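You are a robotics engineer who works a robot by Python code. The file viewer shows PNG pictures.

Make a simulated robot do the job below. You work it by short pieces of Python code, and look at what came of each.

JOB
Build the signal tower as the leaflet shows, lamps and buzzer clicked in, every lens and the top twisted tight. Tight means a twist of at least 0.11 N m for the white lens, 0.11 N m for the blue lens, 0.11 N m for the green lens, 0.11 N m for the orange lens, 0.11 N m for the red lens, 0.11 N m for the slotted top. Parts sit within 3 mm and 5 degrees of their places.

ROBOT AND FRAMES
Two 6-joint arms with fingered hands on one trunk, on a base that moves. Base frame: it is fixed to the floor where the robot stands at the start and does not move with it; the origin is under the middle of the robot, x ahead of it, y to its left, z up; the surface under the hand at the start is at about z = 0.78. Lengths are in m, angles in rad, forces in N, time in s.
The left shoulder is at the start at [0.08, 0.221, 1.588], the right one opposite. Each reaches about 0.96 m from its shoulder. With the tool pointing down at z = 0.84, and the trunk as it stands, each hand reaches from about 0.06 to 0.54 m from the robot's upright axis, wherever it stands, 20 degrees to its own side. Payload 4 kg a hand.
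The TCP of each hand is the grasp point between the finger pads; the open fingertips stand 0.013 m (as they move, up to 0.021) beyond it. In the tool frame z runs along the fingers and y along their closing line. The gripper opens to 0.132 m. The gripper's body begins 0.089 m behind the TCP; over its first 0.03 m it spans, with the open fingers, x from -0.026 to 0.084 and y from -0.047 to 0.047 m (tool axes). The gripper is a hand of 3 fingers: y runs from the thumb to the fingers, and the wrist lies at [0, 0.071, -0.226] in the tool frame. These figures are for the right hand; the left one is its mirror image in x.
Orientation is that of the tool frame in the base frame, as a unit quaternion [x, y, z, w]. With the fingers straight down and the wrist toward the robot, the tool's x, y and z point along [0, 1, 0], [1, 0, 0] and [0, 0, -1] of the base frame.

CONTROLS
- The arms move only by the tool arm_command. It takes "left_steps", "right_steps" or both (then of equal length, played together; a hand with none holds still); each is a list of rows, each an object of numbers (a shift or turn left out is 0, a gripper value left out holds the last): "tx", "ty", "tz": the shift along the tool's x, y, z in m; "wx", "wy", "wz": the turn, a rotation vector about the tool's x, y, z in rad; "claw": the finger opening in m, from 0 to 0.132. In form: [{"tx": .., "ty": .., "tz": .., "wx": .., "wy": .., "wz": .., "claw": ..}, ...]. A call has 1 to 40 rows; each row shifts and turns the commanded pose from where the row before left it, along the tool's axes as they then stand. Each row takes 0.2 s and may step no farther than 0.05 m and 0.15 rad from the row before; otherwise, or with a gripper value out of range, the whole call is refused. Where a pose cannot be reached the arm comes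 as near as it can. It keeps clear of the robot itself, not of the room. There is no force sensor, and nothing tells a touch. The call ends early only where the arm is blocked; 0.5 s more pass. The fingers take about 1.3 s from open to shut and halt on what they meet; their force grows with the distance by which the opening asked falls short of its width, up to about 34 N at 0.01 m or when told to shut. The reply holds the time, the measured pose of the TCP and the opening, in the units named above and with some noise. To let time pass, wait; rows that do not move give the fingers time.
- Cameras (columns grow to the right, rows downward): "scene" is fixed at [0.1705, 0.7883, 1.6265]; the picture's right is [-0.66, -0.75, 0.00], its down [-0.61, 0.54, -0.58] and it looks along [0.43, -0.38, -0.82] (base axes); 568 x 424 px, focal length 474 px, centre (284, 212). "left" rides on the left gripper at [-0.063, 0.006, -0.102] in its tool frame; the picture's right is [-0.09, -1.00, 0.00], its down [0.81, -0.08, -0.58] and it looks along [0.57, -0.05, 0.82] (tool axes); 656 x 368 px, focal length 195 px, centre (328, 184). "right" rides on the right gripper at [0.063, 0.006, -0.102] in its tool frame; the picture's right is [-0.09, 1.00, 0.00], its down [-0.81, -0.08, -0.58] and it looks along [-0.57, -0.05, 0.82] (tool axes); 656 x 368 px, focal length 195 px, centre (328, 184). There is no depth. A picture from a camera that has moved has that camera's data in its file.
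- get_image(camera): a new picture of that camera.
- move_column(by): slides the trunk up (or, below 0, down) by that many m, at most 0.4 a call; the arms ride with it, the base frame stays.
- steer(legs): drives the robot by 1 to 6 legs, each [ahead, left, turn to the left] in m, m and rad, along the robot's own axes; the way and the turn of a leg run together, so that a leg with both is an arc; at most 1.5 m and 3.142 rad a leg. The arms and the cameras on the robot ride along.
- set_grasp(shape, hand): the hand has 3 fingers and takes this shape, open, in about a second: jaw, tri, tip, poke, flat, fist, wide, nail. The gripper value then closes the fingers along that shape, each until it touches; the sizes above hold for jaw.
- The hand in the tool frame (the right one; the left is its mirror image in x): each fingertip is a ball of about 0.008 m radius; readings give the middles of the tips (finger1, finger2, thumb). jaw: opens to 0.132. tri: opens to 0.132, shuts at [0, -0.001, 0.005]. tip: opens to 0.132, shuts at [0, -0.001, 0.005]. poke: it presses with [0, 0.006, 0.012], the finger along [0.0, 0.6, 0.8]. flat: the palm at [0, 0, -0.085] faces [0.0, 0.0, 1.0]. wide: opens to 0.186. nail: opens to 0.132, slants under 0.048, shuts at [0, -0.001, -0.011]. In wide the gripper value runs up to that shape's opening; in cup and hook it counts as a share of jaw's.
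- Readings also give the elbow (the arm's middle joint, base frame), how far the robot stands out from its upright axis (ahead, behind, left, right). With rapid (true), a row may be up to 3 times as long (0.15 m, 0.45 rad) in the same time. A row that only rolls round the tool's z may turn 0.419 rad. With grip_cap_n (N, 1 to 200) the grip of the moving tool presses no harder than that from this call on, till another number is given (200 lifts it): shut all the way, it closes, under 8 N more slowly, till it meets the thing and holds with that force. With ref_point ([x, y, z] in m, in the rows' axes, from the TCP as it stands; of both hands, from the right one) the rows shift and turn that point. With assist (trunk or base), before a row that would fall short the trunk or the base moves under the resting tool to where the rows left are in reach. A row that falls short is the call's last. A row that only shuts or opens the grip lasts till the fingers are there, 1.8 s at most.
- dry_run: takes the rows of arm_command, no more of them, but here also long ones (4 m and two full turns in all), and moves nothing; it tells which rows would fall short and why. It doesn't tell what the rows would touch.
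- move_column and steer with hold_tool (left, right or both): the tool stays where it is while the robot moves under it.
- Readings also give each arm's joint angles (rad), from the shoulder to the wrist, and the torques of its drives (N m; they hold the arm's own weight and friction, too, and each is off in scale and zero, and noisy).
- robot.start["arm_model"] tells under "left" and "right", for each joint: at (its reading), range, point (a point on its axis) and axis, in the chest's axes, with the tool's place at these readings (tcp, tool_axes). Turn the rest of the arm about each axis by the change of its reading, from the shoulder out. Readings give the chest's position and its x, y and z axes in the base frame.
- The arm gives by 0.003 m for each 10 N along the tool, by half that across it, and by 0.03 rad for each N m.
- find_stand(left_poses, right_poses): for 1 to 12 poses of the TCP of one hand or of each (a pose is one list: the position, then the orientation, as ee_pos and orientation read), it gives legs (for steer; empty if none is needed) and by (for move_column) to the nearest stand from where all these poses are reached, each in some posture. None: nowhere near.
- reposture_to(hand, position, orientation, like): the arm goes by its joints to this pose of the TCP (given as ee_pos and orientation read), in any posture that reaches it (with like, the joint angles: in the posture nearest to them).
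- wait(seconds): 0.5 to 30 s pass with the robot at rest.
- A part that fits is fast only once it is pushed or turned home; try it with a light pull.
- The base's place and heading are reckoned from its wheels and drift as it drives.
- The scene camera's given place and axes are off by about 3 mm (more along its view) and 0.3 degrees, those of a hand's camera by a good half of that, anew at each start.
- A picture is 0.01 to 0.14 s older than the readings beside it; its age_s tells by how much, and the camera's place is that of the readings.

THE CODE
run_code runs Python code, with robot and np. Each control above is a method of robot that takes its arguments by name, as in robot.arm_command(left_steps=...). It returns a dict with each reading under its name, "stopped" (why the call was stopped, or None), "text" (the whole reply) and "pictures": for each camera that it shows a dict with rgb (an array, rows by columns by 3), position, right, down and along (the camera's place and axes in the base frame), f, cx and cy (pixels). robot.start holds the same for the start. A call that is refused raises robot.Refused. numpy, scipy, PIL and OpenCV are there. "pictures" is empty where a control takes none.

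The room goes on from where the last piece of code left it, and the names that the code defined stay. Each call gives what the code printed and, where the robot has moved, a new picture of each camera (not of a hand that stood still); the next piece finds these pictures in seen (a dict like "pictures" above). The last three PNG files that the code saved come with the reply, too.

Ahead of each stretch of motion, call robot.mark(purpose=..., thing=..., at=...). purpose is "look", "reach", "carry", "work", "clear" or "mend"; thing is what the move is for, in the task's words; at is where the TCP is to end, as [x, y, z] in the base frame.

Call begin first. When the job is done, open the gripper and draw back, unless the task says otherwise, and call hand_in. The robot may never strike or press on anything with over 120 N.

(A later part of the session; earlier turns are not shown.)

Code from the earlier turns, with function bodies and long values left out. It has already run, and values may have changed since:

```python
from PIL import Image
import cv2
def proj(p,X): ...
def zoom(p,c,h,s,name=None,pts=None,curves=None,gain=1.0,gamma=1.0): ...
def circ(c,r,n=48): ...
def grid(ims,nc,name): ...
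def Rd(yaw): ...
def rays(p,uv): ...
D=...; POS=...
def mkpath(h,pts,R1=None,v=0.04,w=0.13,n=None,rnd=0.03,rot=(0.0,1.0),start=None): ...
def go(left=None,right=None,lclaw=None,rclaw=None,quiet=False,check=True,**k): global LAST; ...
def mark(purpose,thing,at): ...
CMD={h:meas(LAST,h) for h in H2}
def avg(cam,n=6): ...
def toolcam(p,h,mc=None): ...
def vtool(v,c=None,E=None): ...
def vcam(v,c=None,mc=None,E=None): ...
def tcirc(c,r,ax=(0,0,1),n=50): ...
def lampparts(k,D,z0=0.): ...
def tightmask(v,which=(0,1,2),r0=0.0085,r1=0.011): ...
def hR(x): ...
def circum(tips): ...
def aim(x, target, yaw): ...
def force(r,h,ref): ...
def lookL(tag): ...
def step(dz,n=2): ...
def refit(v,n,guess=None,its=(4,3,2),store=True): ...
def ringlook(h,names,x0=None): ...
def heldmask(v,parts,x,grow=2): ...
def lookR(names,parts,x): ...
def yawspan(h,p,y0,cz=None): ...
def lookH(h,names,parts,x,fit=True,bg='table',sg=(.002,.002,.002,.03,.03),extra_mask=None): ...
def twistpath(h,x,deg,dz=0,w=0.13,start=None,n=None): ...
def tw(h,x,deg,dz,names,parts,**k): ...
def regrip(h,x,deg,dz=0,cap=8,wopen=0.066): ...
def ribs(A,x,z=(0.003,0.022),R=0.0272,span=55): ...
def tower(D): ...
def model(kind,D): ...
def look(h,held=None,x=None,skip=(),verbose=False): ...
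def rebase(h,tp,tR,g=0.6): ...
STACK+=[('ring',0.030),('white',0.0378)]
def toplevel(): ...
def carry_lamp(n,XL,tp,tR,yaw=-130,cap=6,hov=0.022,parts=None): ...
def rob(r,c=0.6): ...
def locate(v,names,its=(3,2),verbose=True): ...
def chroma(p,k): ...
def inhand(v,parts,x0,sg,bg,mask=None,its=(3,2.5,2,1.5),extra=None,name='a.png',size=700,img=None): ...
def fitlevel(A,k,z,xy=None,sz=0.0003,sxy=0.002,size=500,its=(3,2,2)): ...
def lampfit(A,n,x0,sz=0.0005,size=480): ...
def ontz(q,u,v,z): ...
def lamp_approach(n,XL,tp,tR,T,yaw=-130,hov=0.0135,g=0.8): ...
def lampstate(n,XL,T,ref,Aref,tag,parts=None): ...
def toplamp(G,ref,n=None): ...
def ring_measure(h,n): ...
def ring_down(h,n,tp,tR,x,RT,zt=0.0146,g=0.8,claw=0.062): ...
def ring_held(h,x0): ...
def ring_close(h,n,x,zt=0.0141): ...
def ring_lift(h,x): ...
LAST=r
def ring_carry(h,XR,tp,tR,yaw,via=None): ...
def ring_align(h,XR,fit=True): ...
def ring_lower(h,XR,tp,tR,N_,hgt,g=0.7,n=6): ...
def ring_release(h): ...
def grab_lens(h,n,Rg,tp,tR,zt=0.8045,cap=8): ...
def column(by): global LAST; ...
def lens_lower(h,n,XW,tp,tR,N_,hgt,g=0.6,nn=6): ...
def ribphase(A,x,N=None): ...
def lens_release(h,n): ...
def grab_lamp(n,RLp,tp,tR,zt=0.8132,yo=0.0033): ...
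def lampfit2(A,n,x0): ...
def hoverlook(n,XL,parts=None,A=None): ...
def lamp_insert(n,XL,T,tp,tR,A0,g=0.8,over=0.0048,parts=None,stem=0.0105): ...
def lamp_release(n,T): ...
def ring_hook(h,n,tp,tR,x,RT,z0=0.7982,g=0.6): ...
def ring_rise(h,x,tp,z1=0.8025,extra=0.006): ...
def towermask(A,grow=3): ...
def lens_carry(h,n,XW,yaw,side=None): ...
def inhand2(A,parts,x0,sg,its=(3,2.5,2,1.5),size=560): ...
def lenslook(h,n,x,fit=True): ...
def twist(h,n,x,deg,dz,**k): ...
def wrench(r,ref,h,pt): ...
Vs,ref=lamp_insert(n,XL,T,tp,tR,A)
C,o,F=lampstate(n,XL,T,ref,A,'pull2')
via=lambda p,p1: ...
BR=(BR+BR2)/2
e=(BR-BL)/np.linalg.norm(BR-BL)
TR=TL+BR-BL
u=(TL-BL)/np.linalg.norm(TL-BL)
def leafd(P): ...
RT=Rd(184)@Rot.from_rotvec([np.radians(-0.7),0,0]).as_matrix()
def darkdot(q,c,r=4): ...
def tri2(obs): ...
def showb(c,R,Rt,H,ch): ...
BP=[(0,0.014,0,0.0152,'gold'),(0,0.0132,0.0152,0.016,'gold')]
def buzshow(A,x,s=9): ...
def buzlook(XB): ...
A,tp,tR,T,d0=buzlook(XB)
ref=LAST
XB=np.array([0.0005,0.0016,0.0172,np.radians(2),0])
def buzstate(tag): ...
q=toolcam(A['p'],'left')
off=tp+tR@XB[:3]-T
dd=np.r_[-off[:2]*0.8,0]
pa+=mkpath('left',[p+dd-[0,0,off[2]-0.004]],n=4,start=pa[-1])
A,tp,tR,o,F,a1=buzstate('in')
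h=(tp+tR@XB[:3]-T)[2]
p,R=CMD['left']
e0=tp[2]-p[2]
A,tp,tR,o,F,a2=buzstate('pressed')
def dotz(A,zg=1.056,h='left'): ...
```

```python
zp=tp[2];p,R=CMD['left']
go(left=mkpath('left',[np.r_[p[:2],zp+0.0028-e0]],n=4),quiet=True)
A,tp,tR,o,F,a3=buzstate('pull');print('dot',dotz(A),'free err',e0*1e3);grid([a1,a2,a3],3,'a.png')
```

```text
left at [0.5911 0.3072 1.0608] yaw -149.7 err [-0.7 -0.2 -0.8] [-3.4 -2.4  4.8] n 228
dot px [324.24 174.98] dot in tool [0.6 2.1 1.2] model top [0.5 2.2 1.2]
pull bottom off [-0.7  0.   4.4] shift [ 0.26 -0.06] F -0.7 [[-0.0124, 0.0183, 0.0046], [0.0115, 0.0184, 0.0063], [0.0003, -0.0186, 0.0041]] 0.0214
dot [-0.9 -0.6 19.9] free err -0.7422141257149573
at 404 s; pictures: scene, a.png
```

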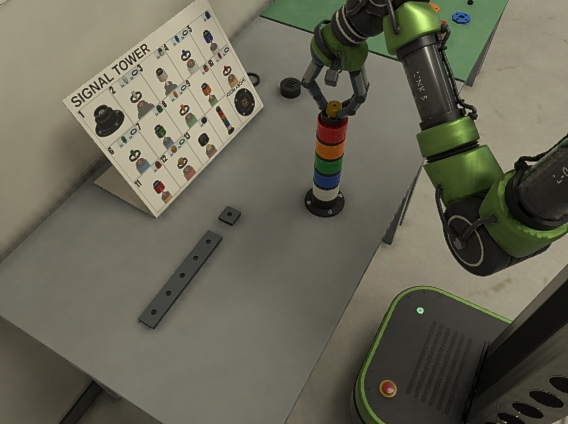

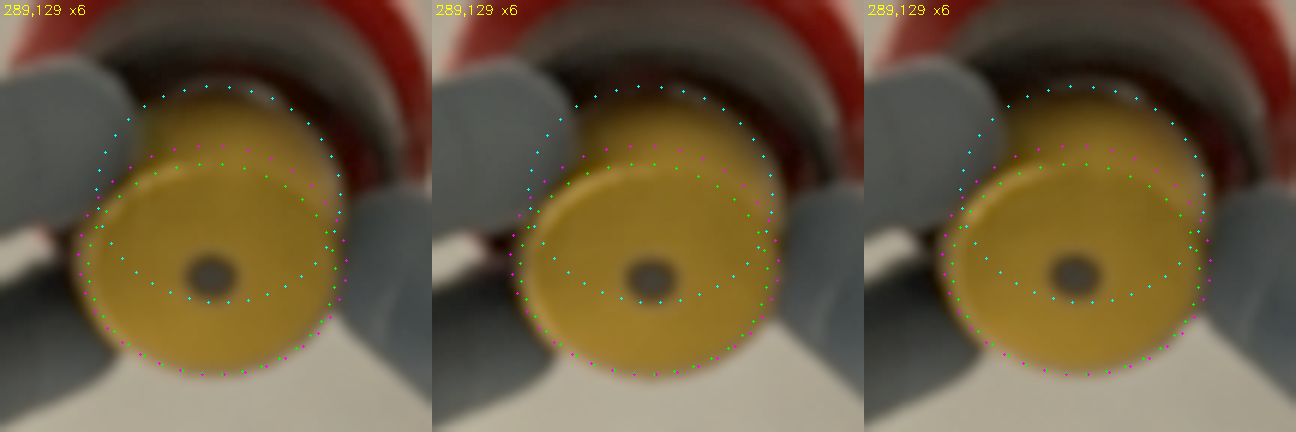

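```python
p,R=CMD['left'];zt_=T[2]+0.018
mark('work','buzzer',np.r_[p[:2],zt_+0.009])
off=tp+tR@np.array([0,0.002,0.012])-T;dd=np.r_[-off[:2]*0.7,0]
go(left=[(p-[0,0,0.0012],R)]*2,lclaw=[None,0.032],quiet=True)
up=np.r_[(p+dd)[:2],zt_+0.0145-e0]
pa=mkpath('left',[up],n=3)
go(left=pa+[pa[-1]],lclaw=[None,None,None,0.012],grip_cap_n=200,quiet=True)
A,tp,tR=look('left');ref=LAST
print(LAST['left_fingertips'],circum(LAST['left_fingertips']),LAST['left_width'],'dot',dotz(A,zt_),'centre off',((tp+tR@np.r_[circum(LAST['left_fingertips'])[0],0.012]-T)*1e3).round(1))
q=vcam(A);a1=zoom(q,(325,160),36,7,curves=[circ(T+[0,0,.0175],.0128)],gamma=0.7);grid([a1],1,'a.png')
```

```text
left at [0.5919 0.307  1.0711] yaw -149.7 err [-0.9 -0.2 -1.2] [-3.3 -2.   5.6] n 228
[[-0.0124, 0.0122, 0.0041], [0.0115, 0.0117, 0.0033], [0.0, -0.012, 0.0029]] (array([-0.00063829,  0.0029498 ]), np.float64(0.014963422318449939)) 0.0122 dot [-0.6 -0.4 18.1] centre off [-1.7  0.1 20. ]
at 407 s; pictures: scene, left, a.png
```

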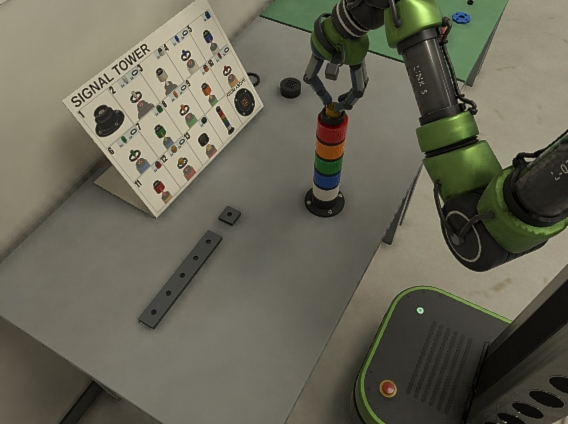

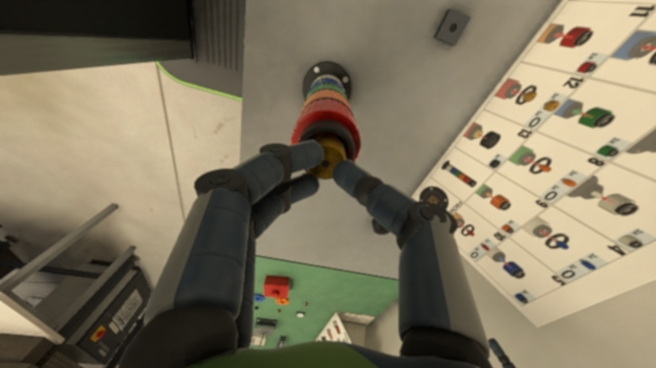

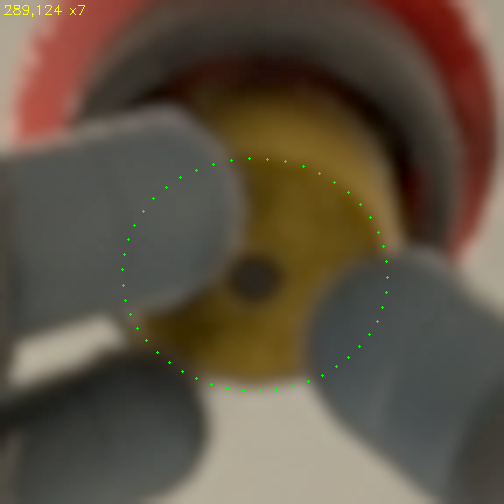

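```python
p,R=CMD['left'];e0=tp[2]-p[2]
go(left=mkpath('left',[p+[0.001,0,-0.002],np.r_[p[0]+0.001,p[1],1.0622-e0]],n=6,rnd=0.001),quiet=True)
A,tp,tR=look('left')
print(LAST['left_fingertips'],circum(LAST['left_fingertips']),LAST['left_width'],'dot',dotz(A,T[2]+0.016),'F',force(LAST,'left',ref)[1])
q=vcam(A);a2=zoom(q,(325,160),36,7,curves=[circ(T+[0,0,.0155],.0128)],gamma=0.7);grid([a1,a2],2,'a.png')
```

```text
left at [0.5924 0.3072 1.0693] yaw -149.7 err [-1.4 -0.   5.9] [-5.1 -2.3  4.4] n 237
[[-0.0116, 0.0139, 0.0049], [0.0125, 0.0147, 0.0048], [-0.0003, -0.015, 0.0044]] (array([0.00085463, 0.00211063]), np.float64(0.017149545304447962)) 0.012 dot [-0.6 -0.4 16. ] F -11.0
at 409 s; pictures: scene, a.png
```

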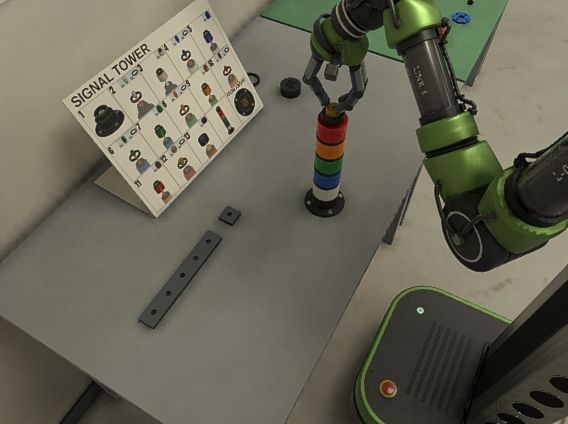

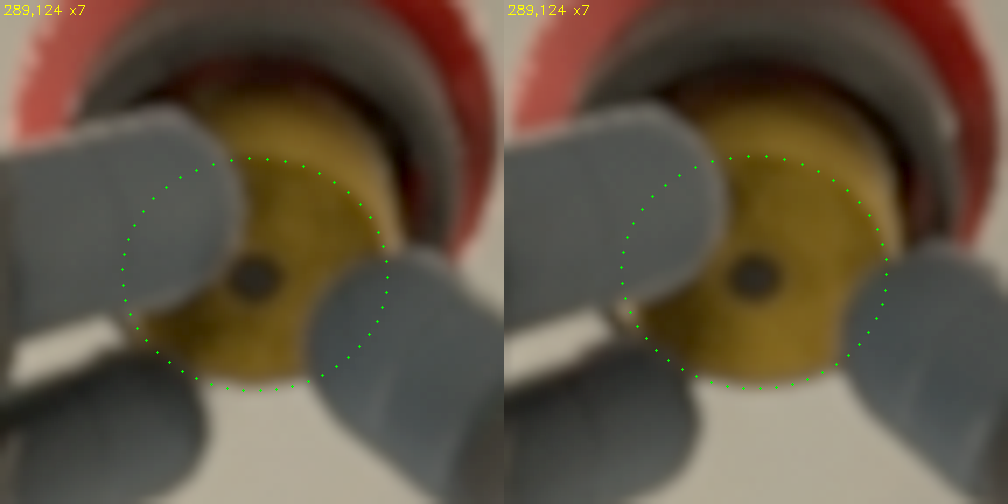

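```python
p,R=CMD['left']
xy=p[:2]+[-0.0002,0]
go(left=[(np.r_[xy,1.0675],R),(np.r_[xy,1.0705],R),(np.r_[xy,1.0705],R)],lclaw=[None,None,0.033],quiet=True)
A,tp,tR=look('left');print('released dot',dotz(A,T[2]+0.016));e0=tp[2]-1.0705
pa=mkpath('left',[np.r_[xy,1.0588-e0]],n=4)
go(left=pa+[pa[-1]],lclaw=[None]*4+[0.0],grip_cap_n=6,quiet=True)
A,tp,tR=look('left');ref=LAST;zg=tp[2];Ag=A
print(LAST['left_fingertips'],circum(LAST['left_fingertips']),LAST['left_width'],'dot',dotz(A,T[2]+0.016))
p,R=CMD['left']
go(left=mkpath('left',[p+[0,0,0.0024]],n=4),quiet=True)
A,tp,tR=look('left')
print(LAST['left_fingertips'],LAST['left_width'],'dot',dotz(A,T[2]+0.016),'hand rose',(tp[2]-zg)*1e3,'F',force(LAST,'left',ref))
grid([zoom(vcam(v),(325,165),36,7,curves=[circ(T+[0,0,.0155],.0128)],gamma=0.7) for v in (Ag,A)],2,'a.png')
```

```text
left at [0.5924 0.3082 1.0703] yaw -149.7 err [-1.2  0.9 -0.2] [-2.8 -2.2  5.3] n 255
released dot [ 0.2  0.1 15.5]
left at [0.5933 0.3077 1.0589] yaw -149.7 err [-0.3  0.4 -0.1] [-2.8 -0.7  5.6] n 241
[[-0.0122, 0.0199, 0.0053], [0.0122, 0.0192, 0.0052], [0.0001, -0.0176, 0.0045]] (array([-0.00047541,  0.00297846]), np.float64(0.020586507814427082)) 0.0208 dot [ 0.1  0.1 15.4]
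left at [0.5931 0.3076 1.0596] yaw -149.7 err [-0.5  0.4 -1.8] [-3.  -1.1  6. ] n 236
[[-0.0122, 0.0199, 0.0053], [0.0122, 0.0192, 0.0052], [0.0001, -0.0176, 0.0045]] 0.0208 dot [ 0.1  0.1 15.3] hand rose 0.7417804144671525 F (array([-0.06,  1.17,  0.31, -0.07, -0.09, -0.01]), np.float64(1.2))
at 414 s; pictures: scene, left, a.png
```

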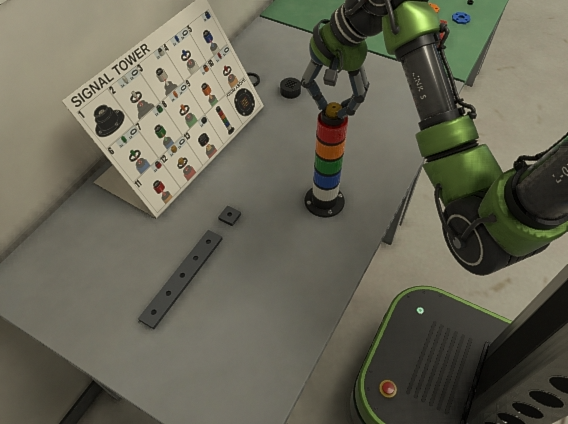

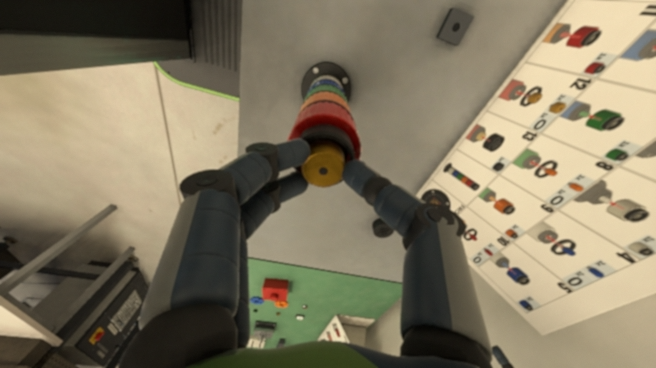

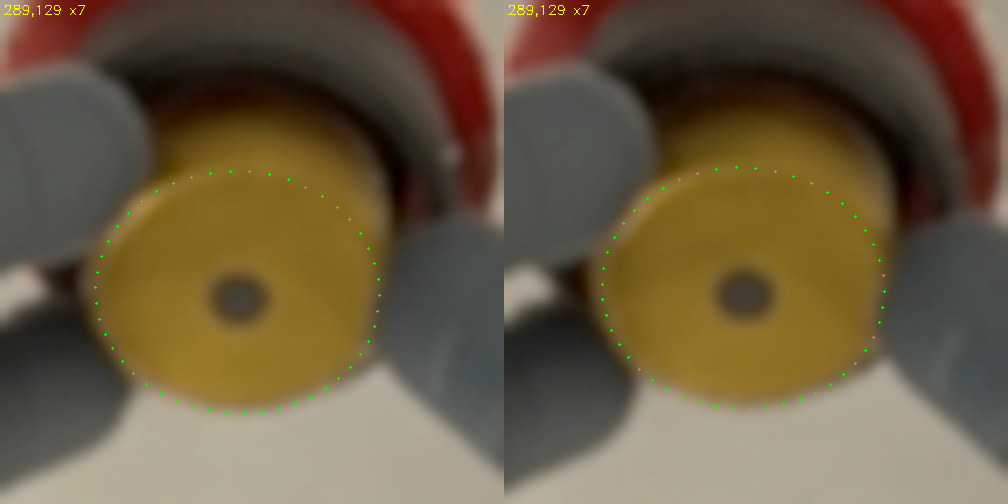

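```python
p,R=CMD['left'];park=np.array([0.60,0.70,1.13])
mark('clear','buzzer',park)
go(left=[(p-[0,0,0.0015],R)]*2,lclaw=[None,0.046],quiet=True)
STACK.append(('buz',T[2]-D['zt']-0.0005))
A,tp,tR=look('left');print('dot',dotz(A,T[2]+0.016))
print(yawspan('left',park,-125))
p=CMD['left'][0]
pa=mkpath('left',[p+[0,0,0.05],park],Rd(-128),v=0.042,rnd=0.025,rot=(0.3,1))
print([np.round(q_[0],3).tolist() for q_ in pa[:6]])
go(left=pa,quiet=True)
print('elbows',LAST['left_elbow'],LAST['right_elbow'],{k:v for k,v in LAST.items() if 'stands' in k or 'out' in k})
A,tp,tR=look('right');q=vcam(A)
refit(A,'r6',store=False);refit(A,'top',store=False)
grid([zoom(q,(325,150),130,4,gamma=0.8,curves=[np.linspace(BR,TR,30),circ(np.r_[POS['r6'],0.78],0.06)])],1,'a.png')
```

```text
left at [0.5928 0.3071 1.0604] yaw -149.7 err [-0.8 -0.1  0.5] [-2.8 -1.9  5.9] n 275
dot [ 0.   0.  16.1]
[-131, -71]
[[0.594, 0.307, 1.067], [0.594, 0.307, 1.082], [0.594, 0.314, 1.105], [0.594, 0.347, 1.112], [0.595, 0.386, 1.114], [0.596, 0.425, 1.116]]
elbows [0.3189, 0.488, 1.1572] [0.6225, 0.0689, 1.2886] {"left joints allow a turn about the tool's z of": [0.0, -1.047], 'stands out': [0.888, 0.29, 0.442, 0.364]}
right at [1.0231 0.1706 1.0544] yaw -176.2 err [ 0.2  0.2 -0.6] [-0.7  3.4 -2.7] n 196
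r6 [1.023  0.1702] moved mm [ 0.1 -0.1] 116 0.14
top [0.9152 0.1167] moved mm [-0.2  0.2] 79 0.22
at 419 s; pictures: scene, left, a.png
```

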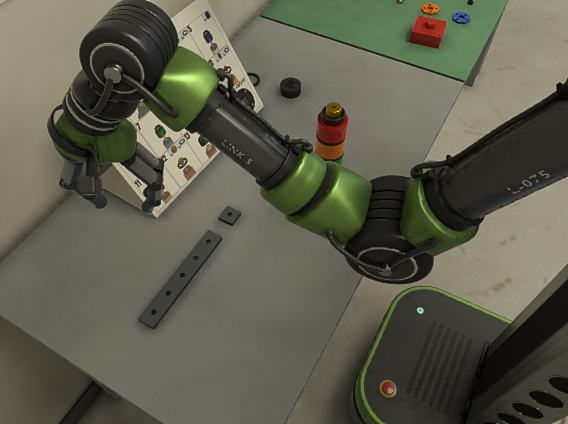

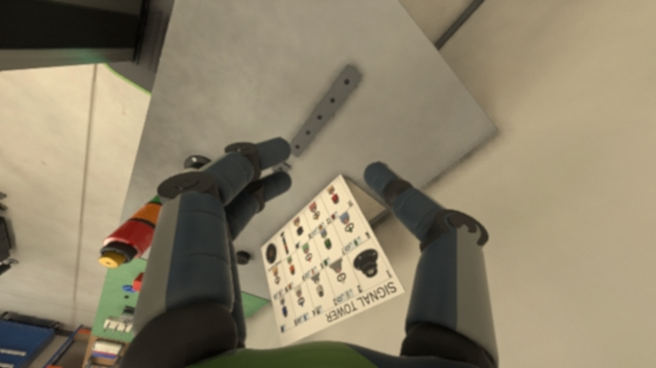

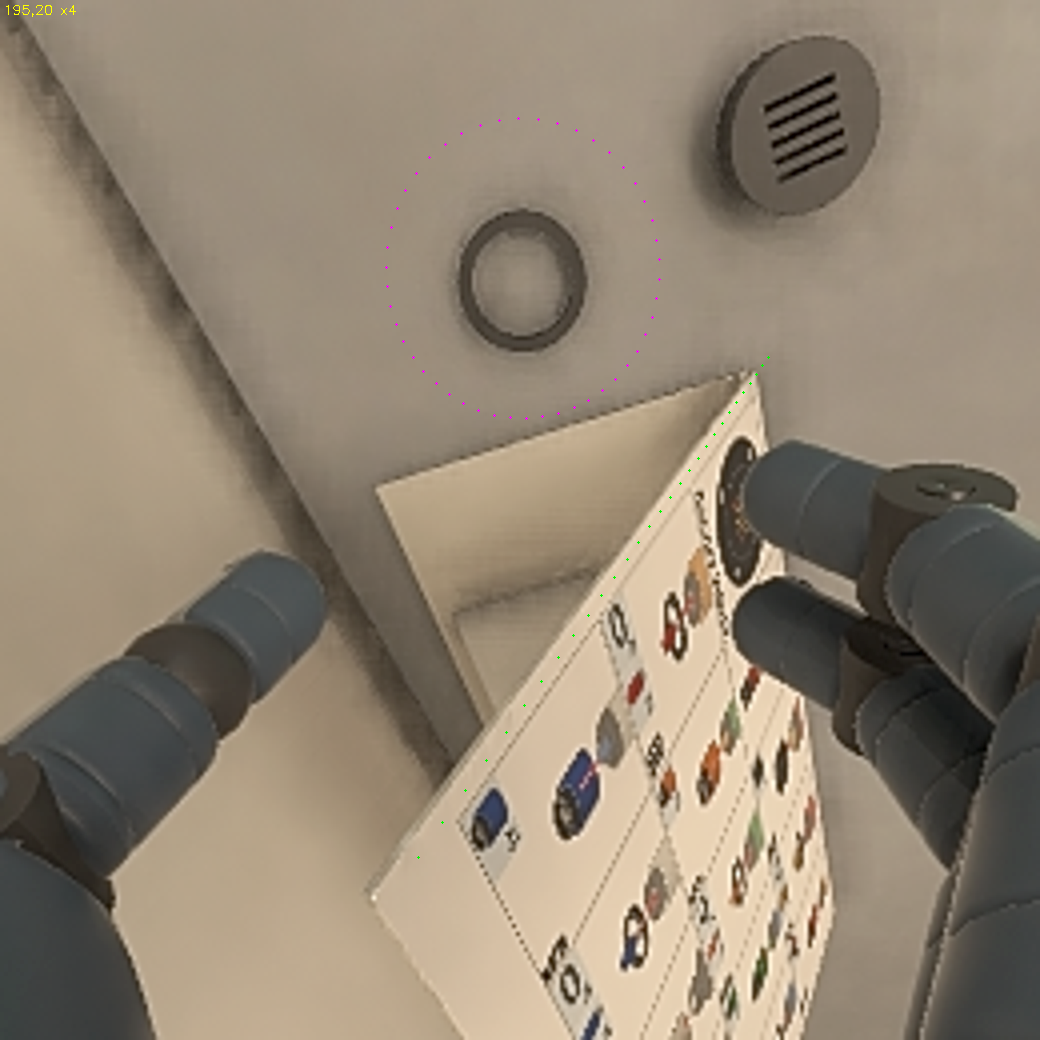

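```python
mark('reach','ring',np.r_[POS['r6'],0.82])
column(-0.235)
A,tp,tR,x=ring_measure('right','r6')
print(yawspan('right',np.r_[POS['r6'],0.797],180))
```

```text
column [0.1674, 0.1582, 1.252] [-0.504, 0.336] None
left pos [0.5993 0.6997 0.8931] err mm [-0.7 -0.3 -1.9] rot mrad [-2.5 -1.2  1.4] w 0.0454 tq [-0.79, 15.0, 0.07, 5.86, -0.1, 0.47, -0.08]
right pos [1.022  0.1704 0.8204] err mm [-0.9  0.   0.4] rot mrad [ 0.3  1.9 -4.8] w 0.0651 tq [0.45, 26.26, -0.59, 9.27, -0.18, 0.72, 0.11]
right at [1.0225 0.1709 0.8199] yaw -176.1 err [-0.4  0.5 -0.1] [ 0.6  1.3 -1.8] n 249
inhand mm [ 0.5 -0.9 40.4] tilt deg [0.8 0. ] sd [0.2 0.1 0.4] [0.1 0.1] n 166 med 0.14
tips [[0.0121, 0.0414, 0.0056], [-0.0117, 0.0417, 0.0048], [-0.0002, -0.0421, 0.0037]] w 0.0651
[158, 188]
at 422 s; pictures: scene, right, left, a.png
```

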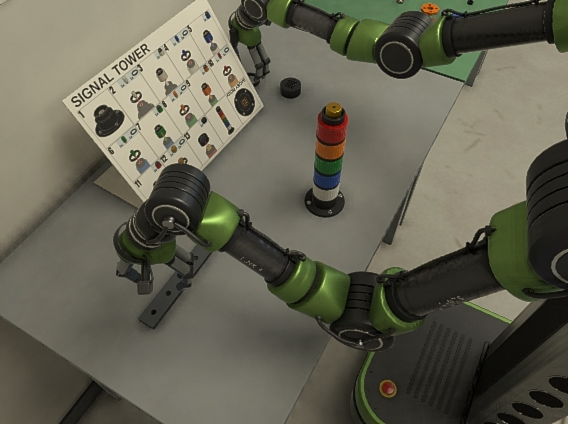

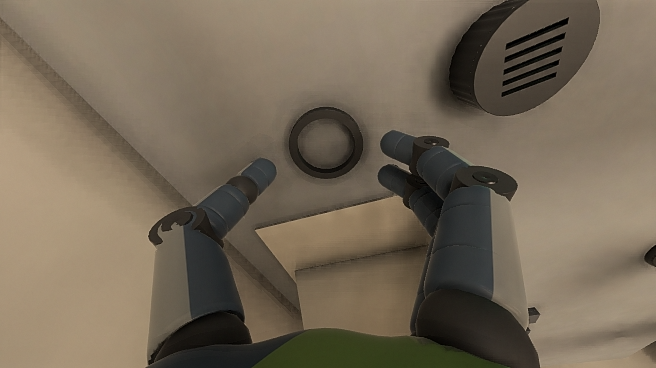

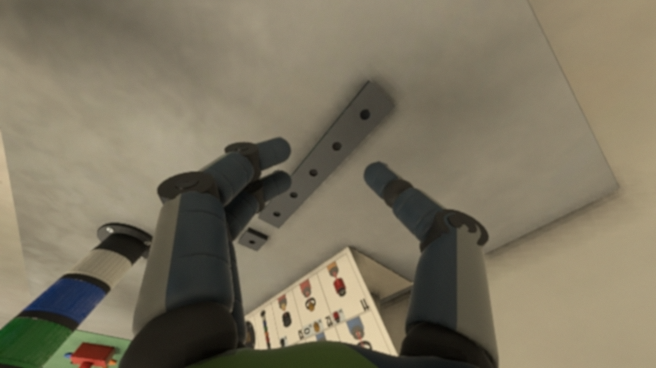

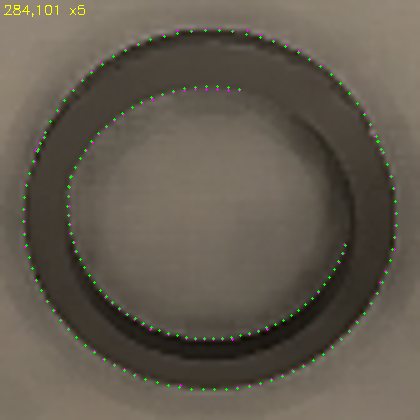

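```python
mark('reach','ring',np.r_[POS['r6'],0.798])
A,tp,tR,x,a=ring_hook('right','r6',tp,tR,x,RT,z0=0.7978)
grid([a,zoom(A['p'],(328,160),75,3,gamma=0.7)],2,'a.png')
```

```text
right at [1.0224 0.1697 0.7976] yaw -176.2 err [-0.4 -0.7 -0.2] [-0.2  1.3 -4.2] n 76
inhand mm [-0.1  1.2 18. ] tilt deg [0.9 0.6] sd [0.3 0.1 0.5] [0.8 0.7] n 142 med 0.18
tips [[0.0123, 0.0301, 0.0055], [-0.0117, 0.0299, 0.0059], [0.0001, -0.0296, 0.004]] w 0.0438 (array([0.00053827, 0.001407  ]), np.float64(0.031010099723075144)) ring z above table 0.0
at 425 s; pictures: scene, right, a.png
```

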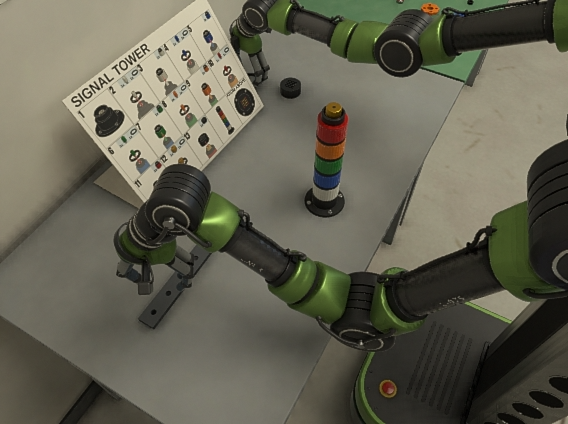

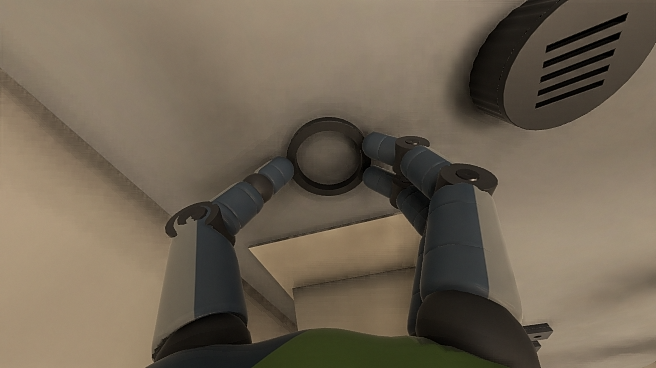

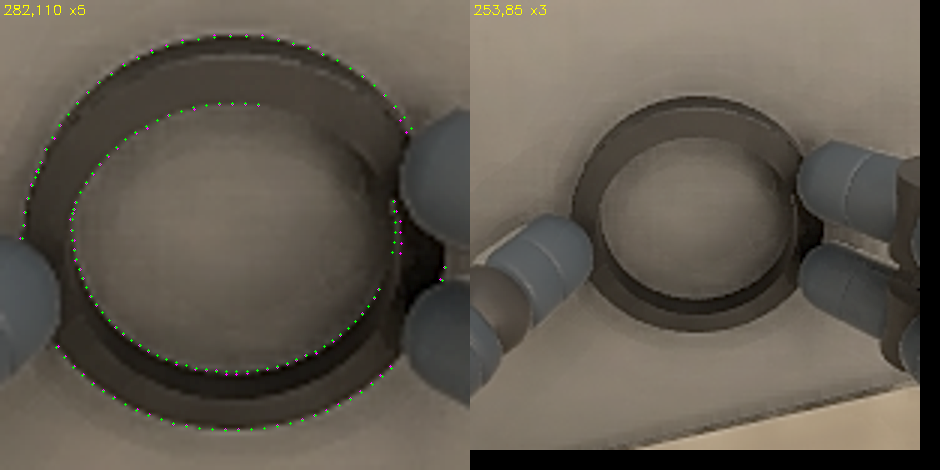

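```python
mark('carry','ring',np.r_[POS['base'],1.054])
A,tp,tR,x,a=ring_rise('right',x,tp)
grid([a,zoom(A['p'],(328,160),75,3,gamma=0.7)],2,'a.png')
for cz in (1.447,1.46): print(cz,yawspan('right',np.r_[POS['top'],0.80],170,cz),yawspan('right',np.r_[POS['base'],1.10],195,cz))
```

```text
right at [1.0229 0.1705 0.8074] yaw -176.2 err [ 0.1  0.1 -1.7] [ 0.5  2.  -3.3] n 77
inhand mm [ 0.   0.2 20.2] tilt deg [0.6 0.8] sd [0.3 0.1 0.7] [0.8 0.8] n 124 med 0.18
tips [[0.0119, 0.0274, 0.0051], [-0.012, 0.0271, 0.0046], [0.0003, -0.0255, 0.0028]] w 0.0393 (array([0.00026406, 0.00222971]), np.float64(0.027729737444335746)) ring z above table 7.6
1.447 [136, 186] [175, 215]
1.46 [144, 188] [171, 217]
at 429 s; pictures: scene, right, a.png
```

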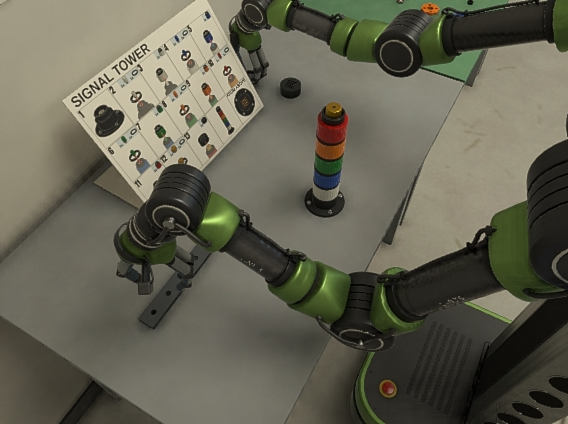

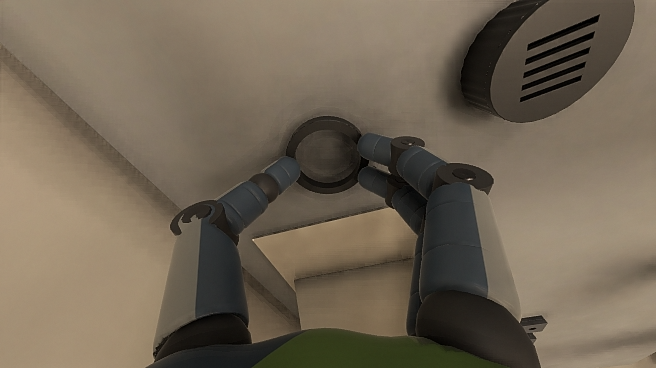

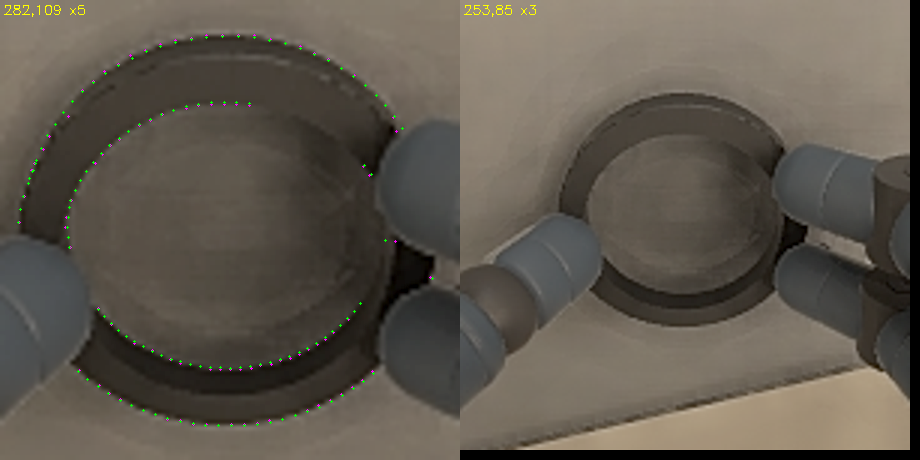

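```python
XR=np.array([0.0,0.0002,0.0204,np.radians(0.6),np.radians(0.6)])
column(0.20)
A,tp,tR,x,a=ring_held('right',XR)
assert abs(x[2]-0.0204)<0.003 and LAST['right_width']>0.035
via=lambda p,p1:[p+[-0.09,-0.005,0.05],np.r_[(p*0.35+p1*0.65)[:2],p1[2]+0.014]]
A,tp,tR,N_=ring_carry('right',XR,tp,tR,194,via=via)
print(LAST['right_fingertips'],LAST['right_elbow'])
```

```text
column [0.169, 0.1586, 1.4506] [-0.704, 0.136] None
left pos [0.6004 0.6997 1.0918] err mm [ 0.4 -0.3 -3.2] rot mrad [-2.5 -1.2  1.4] w 0.0454 tq [-0.64, 15.14, 0.3, 5.69, -0.05, 0.42, -0.12]
right pos [1.0252 0.1697 1.0072] err mm [ 2.4 -0.7 -2. ] rot mrad [ 0.2  4.8 -3.3] w 0.0393 tq [0.9, 25.65, -0.7, 9.69, -0.07, 0.6, 0.06]
right at [1.0252 0.1701 1.0065] yaw -176.2 err [ 2.4 -0.3 -2.7] [-0.4  3.9 -3. ] n 87
inhand mm [-0.1  0.2 20.4] tilt deg [0.5 0.6] sd [0.3 0.1 0.6] [0.7 0.7] n 142 med 0.17
tips [[0.0119, 0.0274, 0.0051], [-0.012, 0.0271, 0.0046], [0.0003, -0.0255, 0.0028]] w 0.0393 (array([0.00026406, 0.00222971]), np.float64(0.027729737444335746)) ring z above table 206.4
right at [0.5885 0.3073 1.0867] yaw -165.8 err [-2.6  1.2 -0.2] [-1.3 -4.4  2.6] n 222
level red off [0.1 0.1] z 993.2 n 53 med 0.12
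ring off neck top [-2.6  1.1 24.4] [-0.004  0.001  1.   ] w 0.039
[[0.0119, 0.0274, 0.0051], [-0.012, 0.0271, 0.0046], [0.0003, -0.0255, 0.0028]] [0.3741, 0.0669, 1.0909]
at 437 s; pictures: scene, right, left, a.png
```

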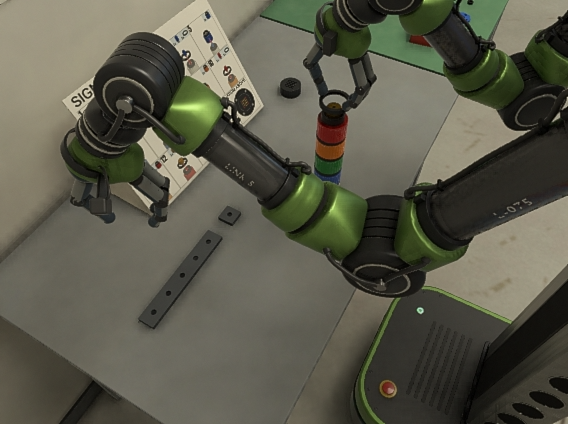

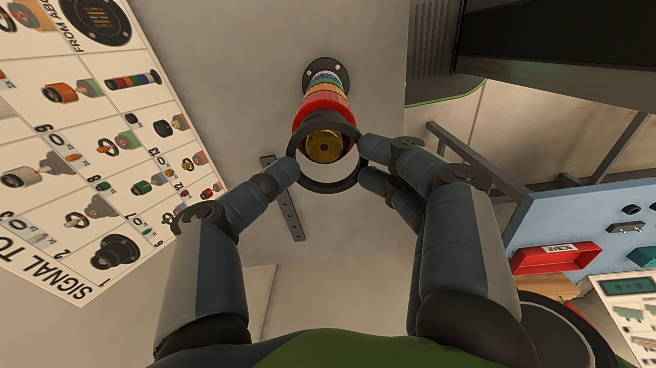

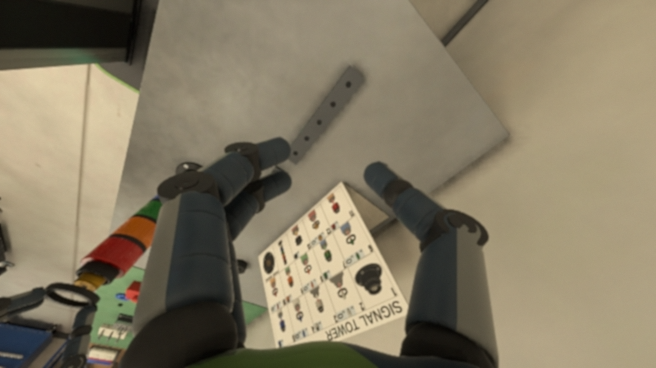

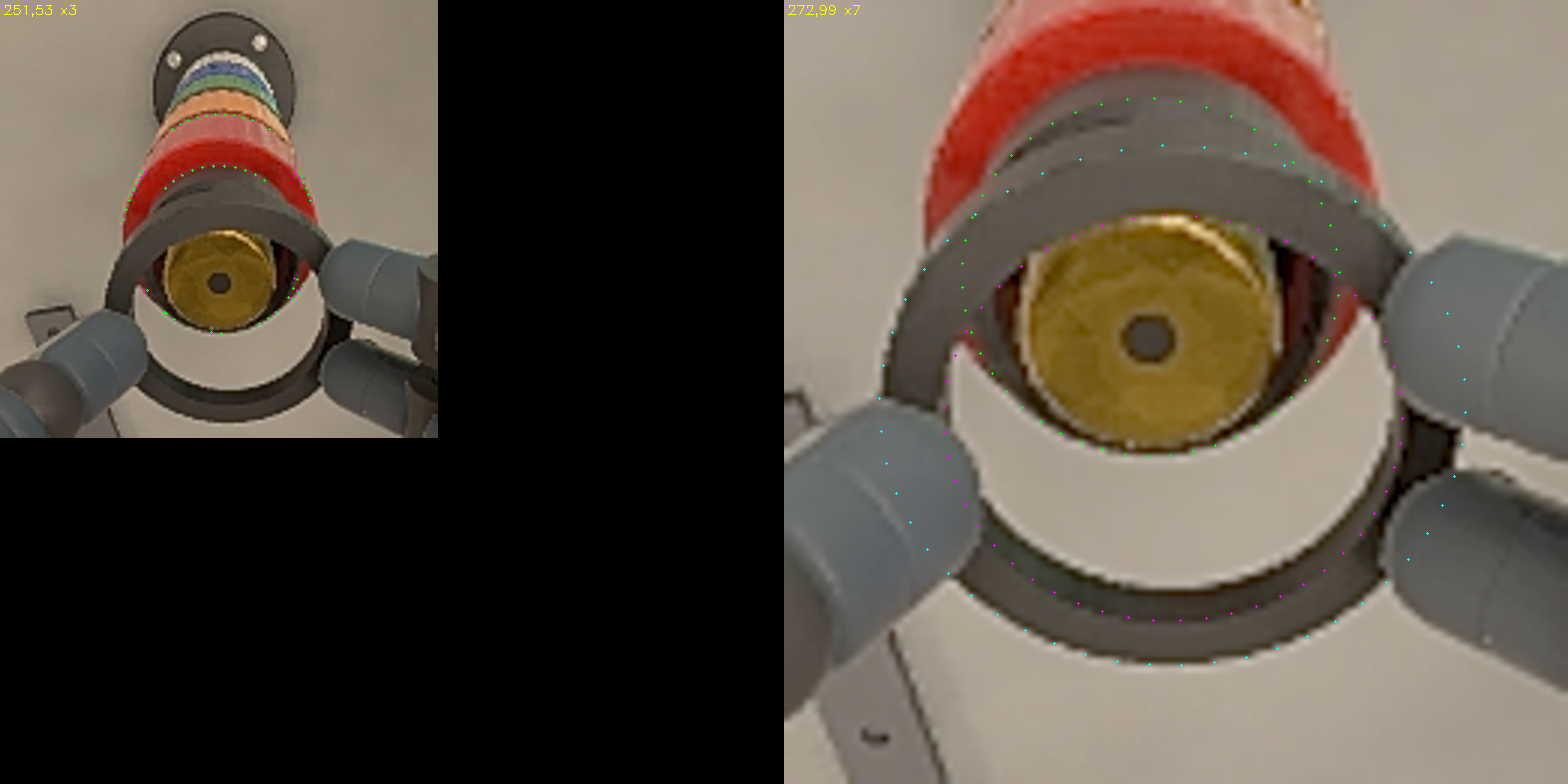

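```python
A,tp,tR,N_=ring_lower('right',XR,tp,tR,N_,0.003,g=0.7)
```

```text
right at [0.5915 0.3056 1.0647] yaw -165.9 err [-1.5  0.3 -0.8] [-0.8 -4.1  1.8] n 220
level red off [-0.2  0. ] z 993.2 n 17 med 0.13
ring off neck top [ 0.6 -0.6  2.4] [-0.004  0.001  1.   ] w 0.039
at 439 s; pictures: scene, right, a.png
```

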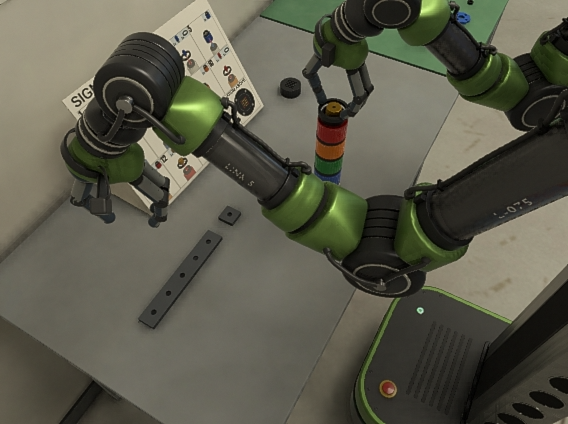

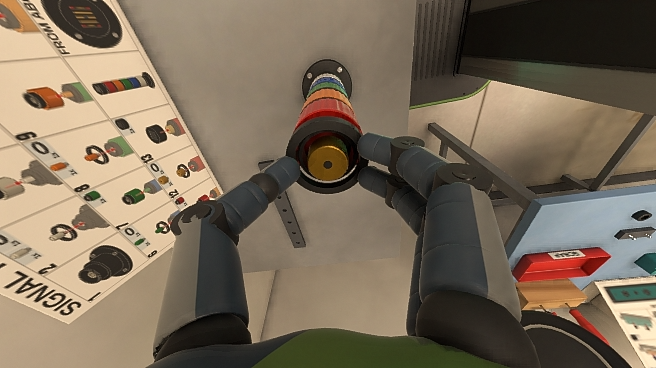

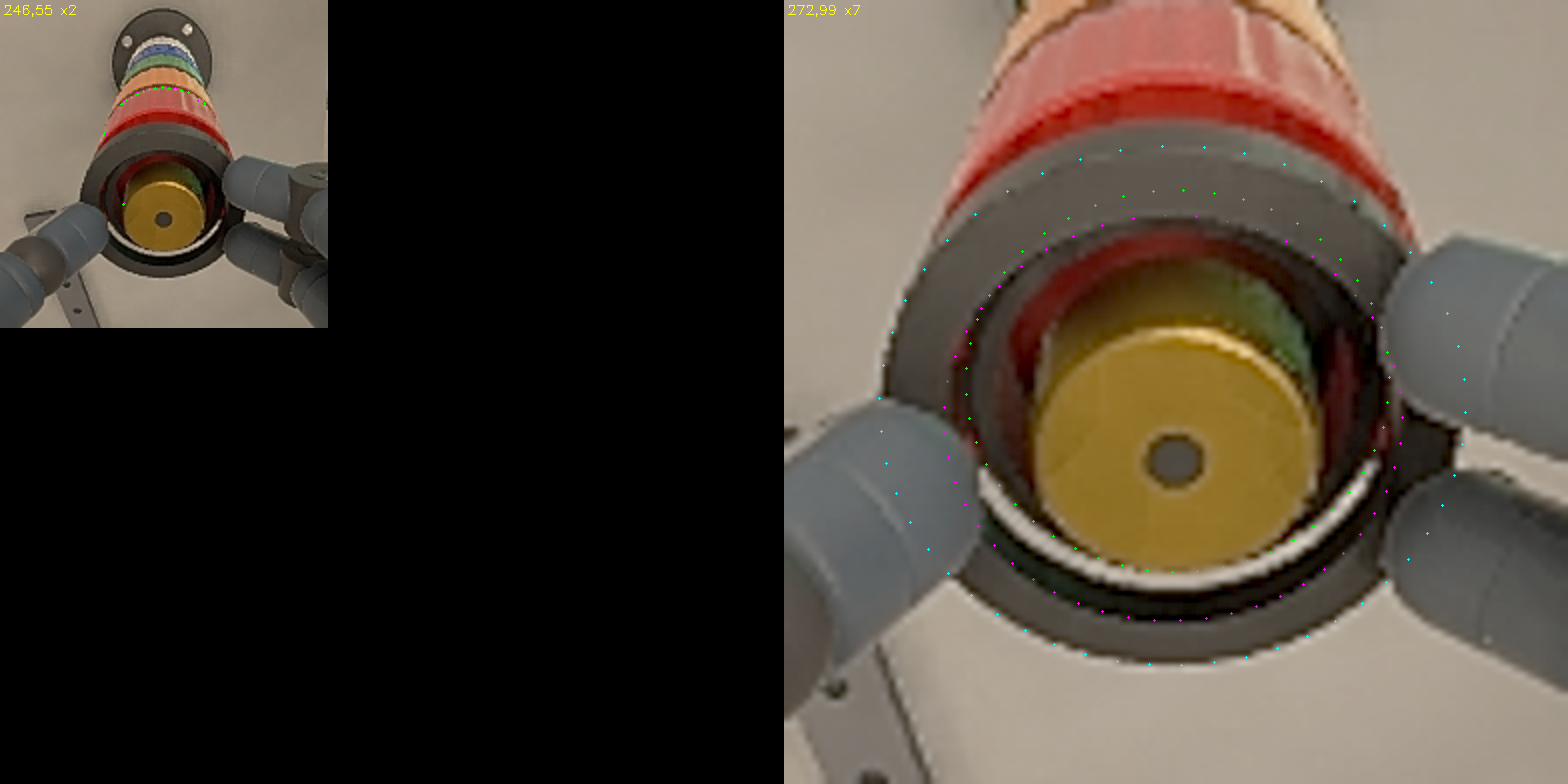

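```python
off=tp+tR@XR[:3]-N_;p,R=CMD['right'];d=np.r_[-off[:2]*0.85,0]
pa=[(p+d*0.7,R),(p+d-[0,0,0.0005],R)]
pa+=mkpath('right',[p+d-[0,0,off[2]+0.0098]],n=6,start=pa[-1])
go(right=pa,quiet=True)
A,tp,tR,N_=ring_align('right',XR);print(LAST['right_fingertips'])
```

```text
right at [0.5914 0.3055 1.0521] yaw -165.9 err [-1.1 -0.3 -1.3] [-1.6 -4.7  2.4] n 228
level red off [0.1 0.1] z 993.2 n 17 med 0.1
ring off neck top [  0.3  -0.7 -10.2] [-0.005  0.002  1.   ] w 0.039
[[0.0119, 0.0274, 0.0051], [-0.012, 0.0271, 0.0046], [0.0003, -0.0255, 0.0028]]
at 441 s; pictures: scene, right, a.png
```

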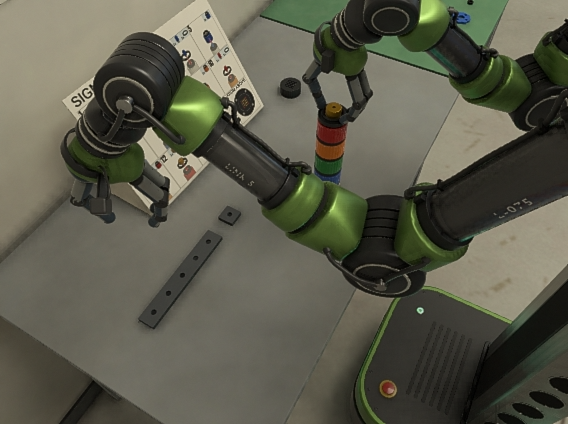

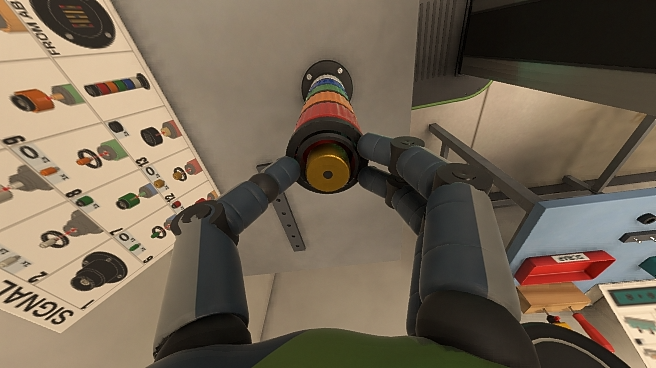

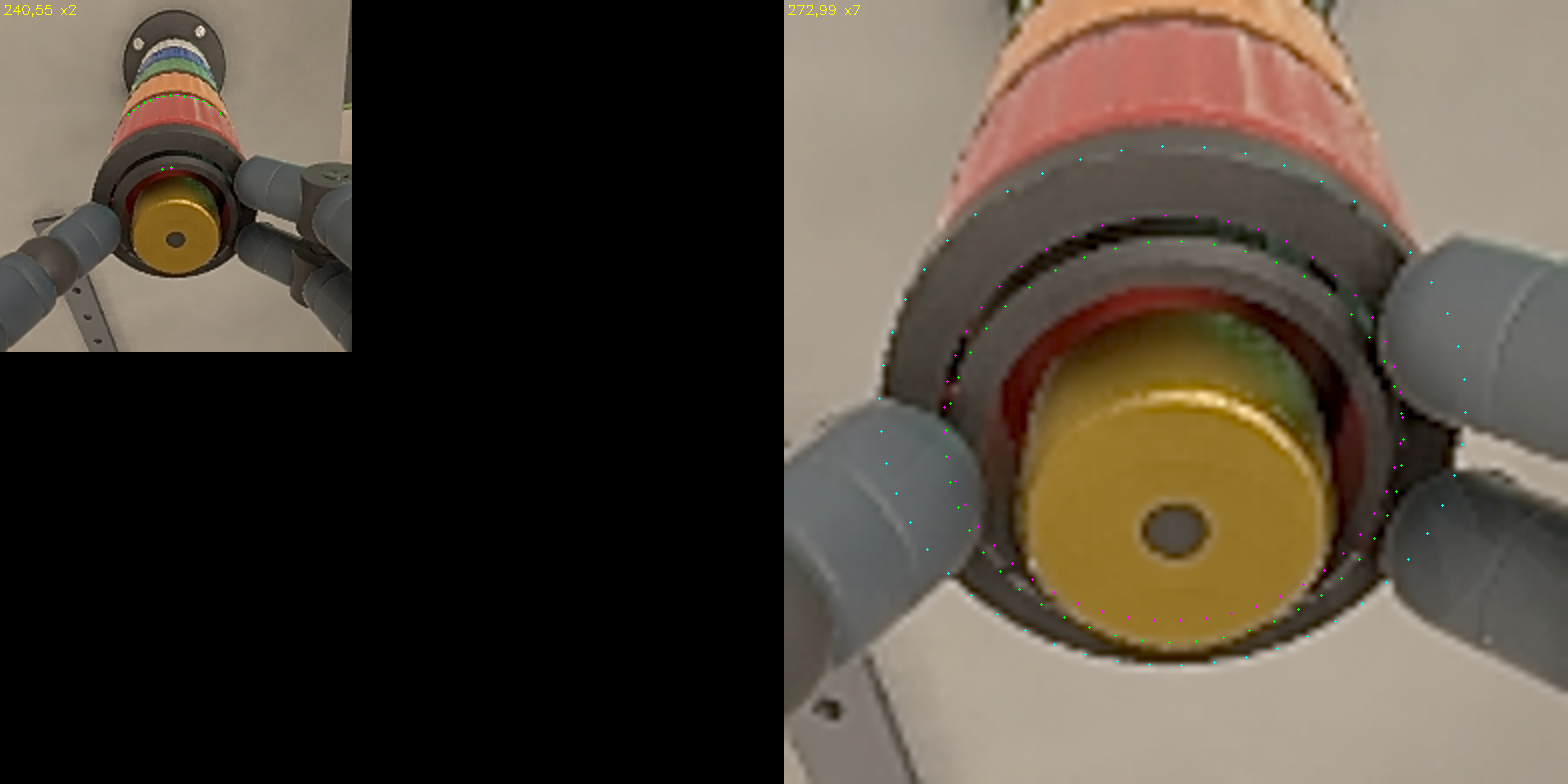

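```python
mark('clear','ring',CMD['right'][0]+[0,0,0.04])
A,tp,tR,a=ring_release('right')
q=vcam(A)
def rect(q,o,ex,ey,w,h,s):
    uu,vv=np.meshgrid(np.arange(int(w*s))/s,np.arange(int(h*s))/s)
    P=o+uu[...,None]*ex+vv[...,None]*ey;d=P-np.array(q['position'])
    zc=d@np.array(q['along']);mu=q['f']*(d@np.array(q['right']))/zc+q['cx']-.5;mv=q['f']*(d@np.array(q['down']))/zc+q['cy']-.5
    im=cv2.remap(q['rgb'].astype(np.uint8),mu.astype(np.float32),mv.astype(np.float32),cv2.INTER_CUBIC)
    return Image.fromarray((255*(im/255.)**0.7).astype(np.uint8))
S3=avg('scene')
ims=[a,rect(q,BR-e*0.19+u*0.11,e,-u,0.2,0.12,3000),rect(S3,BR-e*0.19+u*0.11,e,-u,0.2,0.12,3000),
     rect(q,np.r_[POS['base']+[0.06,0.06],D['zt']+0.004],np.array([0,-1.,0]),np.array([-1.,0,0]),0.12,0.12,3500),
     rect(S3,np.r_[POS['top']+[0.06,0.06],D['zt']+D['Ht']],np.array([0,-1.,0]),np.array([-1.,0,0]),0.12,0.12,3500)]
grid(ims,3,'a.png')
```

```text
right at [0.5912 0.3058 1.0523] yaw -165.9 err [-1.3  0.  -1.1] [-1.5 -4.9  1.9] n 305
Traceback (most recent call last):
  File "code172", line 14, in <module>
    grid(ims,3,'a.png')
    ~~~~^^^^^^^^^^^^^^^
  File "code3", line 17, in grid
    H=max(i.shape[0] for i in ims);W=max(i.shape[1] for i in ims)
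  File "code3", line 17, in <genexpr>
    H=max(i.shape[0] for i in ims);W=max(i.shape[1] for i in ims)
          ^^^^^^^
AttributeError: 'Image' object has no attribute 'shape'. Did you mean: 'save'?
at 442 s; pictures: scene, right
```

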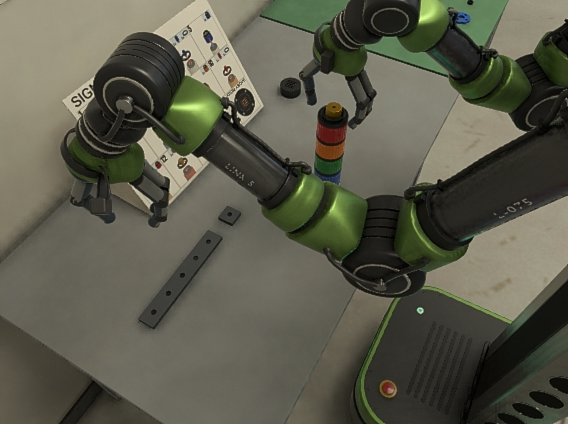

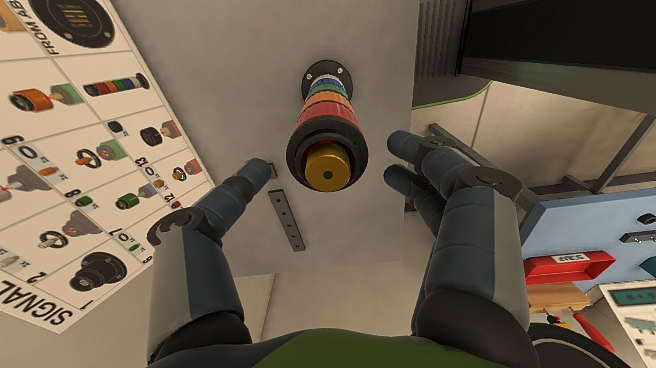

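```python
grid([np.array(i) for i in ims],3,'a.png');print(STACK[-3:])
```

```text
[('red', np.float64(0.213545377436283)), ('buz', np.float64(0.2589188026387704)), ('ring', np.float64(0.2492659780472849))]
at 442 s; pictures: none, as the robot has not moved
```

View /tmp/a.png

```text
The path /tmp/a.png does not exist. Please provide a valid path.
```

```python
import os
G=grid([np.array(i) for i in ims],3,'c.png');print(os.getcwd(),type(G))
```

```text
/workdir/runs/start0 <class 'NoneType'>
at 442 s; pictures: none, as the robot has not moved
```

```python
print([(f_,os.path.exists(f_) and os.path.getsize(f_)) for f_ in ('a.png','c.png')],[np.array(i).shape for i in ims])
W_=Image.new('RGB',(1900,700))
x_=0;y_=0
for j,i in enumerate(ims):
    im=Image.fromarray(np.array(i))
    W_.paste(im,[(0,0),(680,0),(1290,0),(680,365),(1110,365)][j])
W_.save('d.png')
```

```text
[('a.png', 863355), ('c.png', 863355)] [(672, 672, 3), (360, 600, 3), (360, 600, 3), (420, 420, 3), (420, 420, 3)]
at 442 s; pictures: d.png
```

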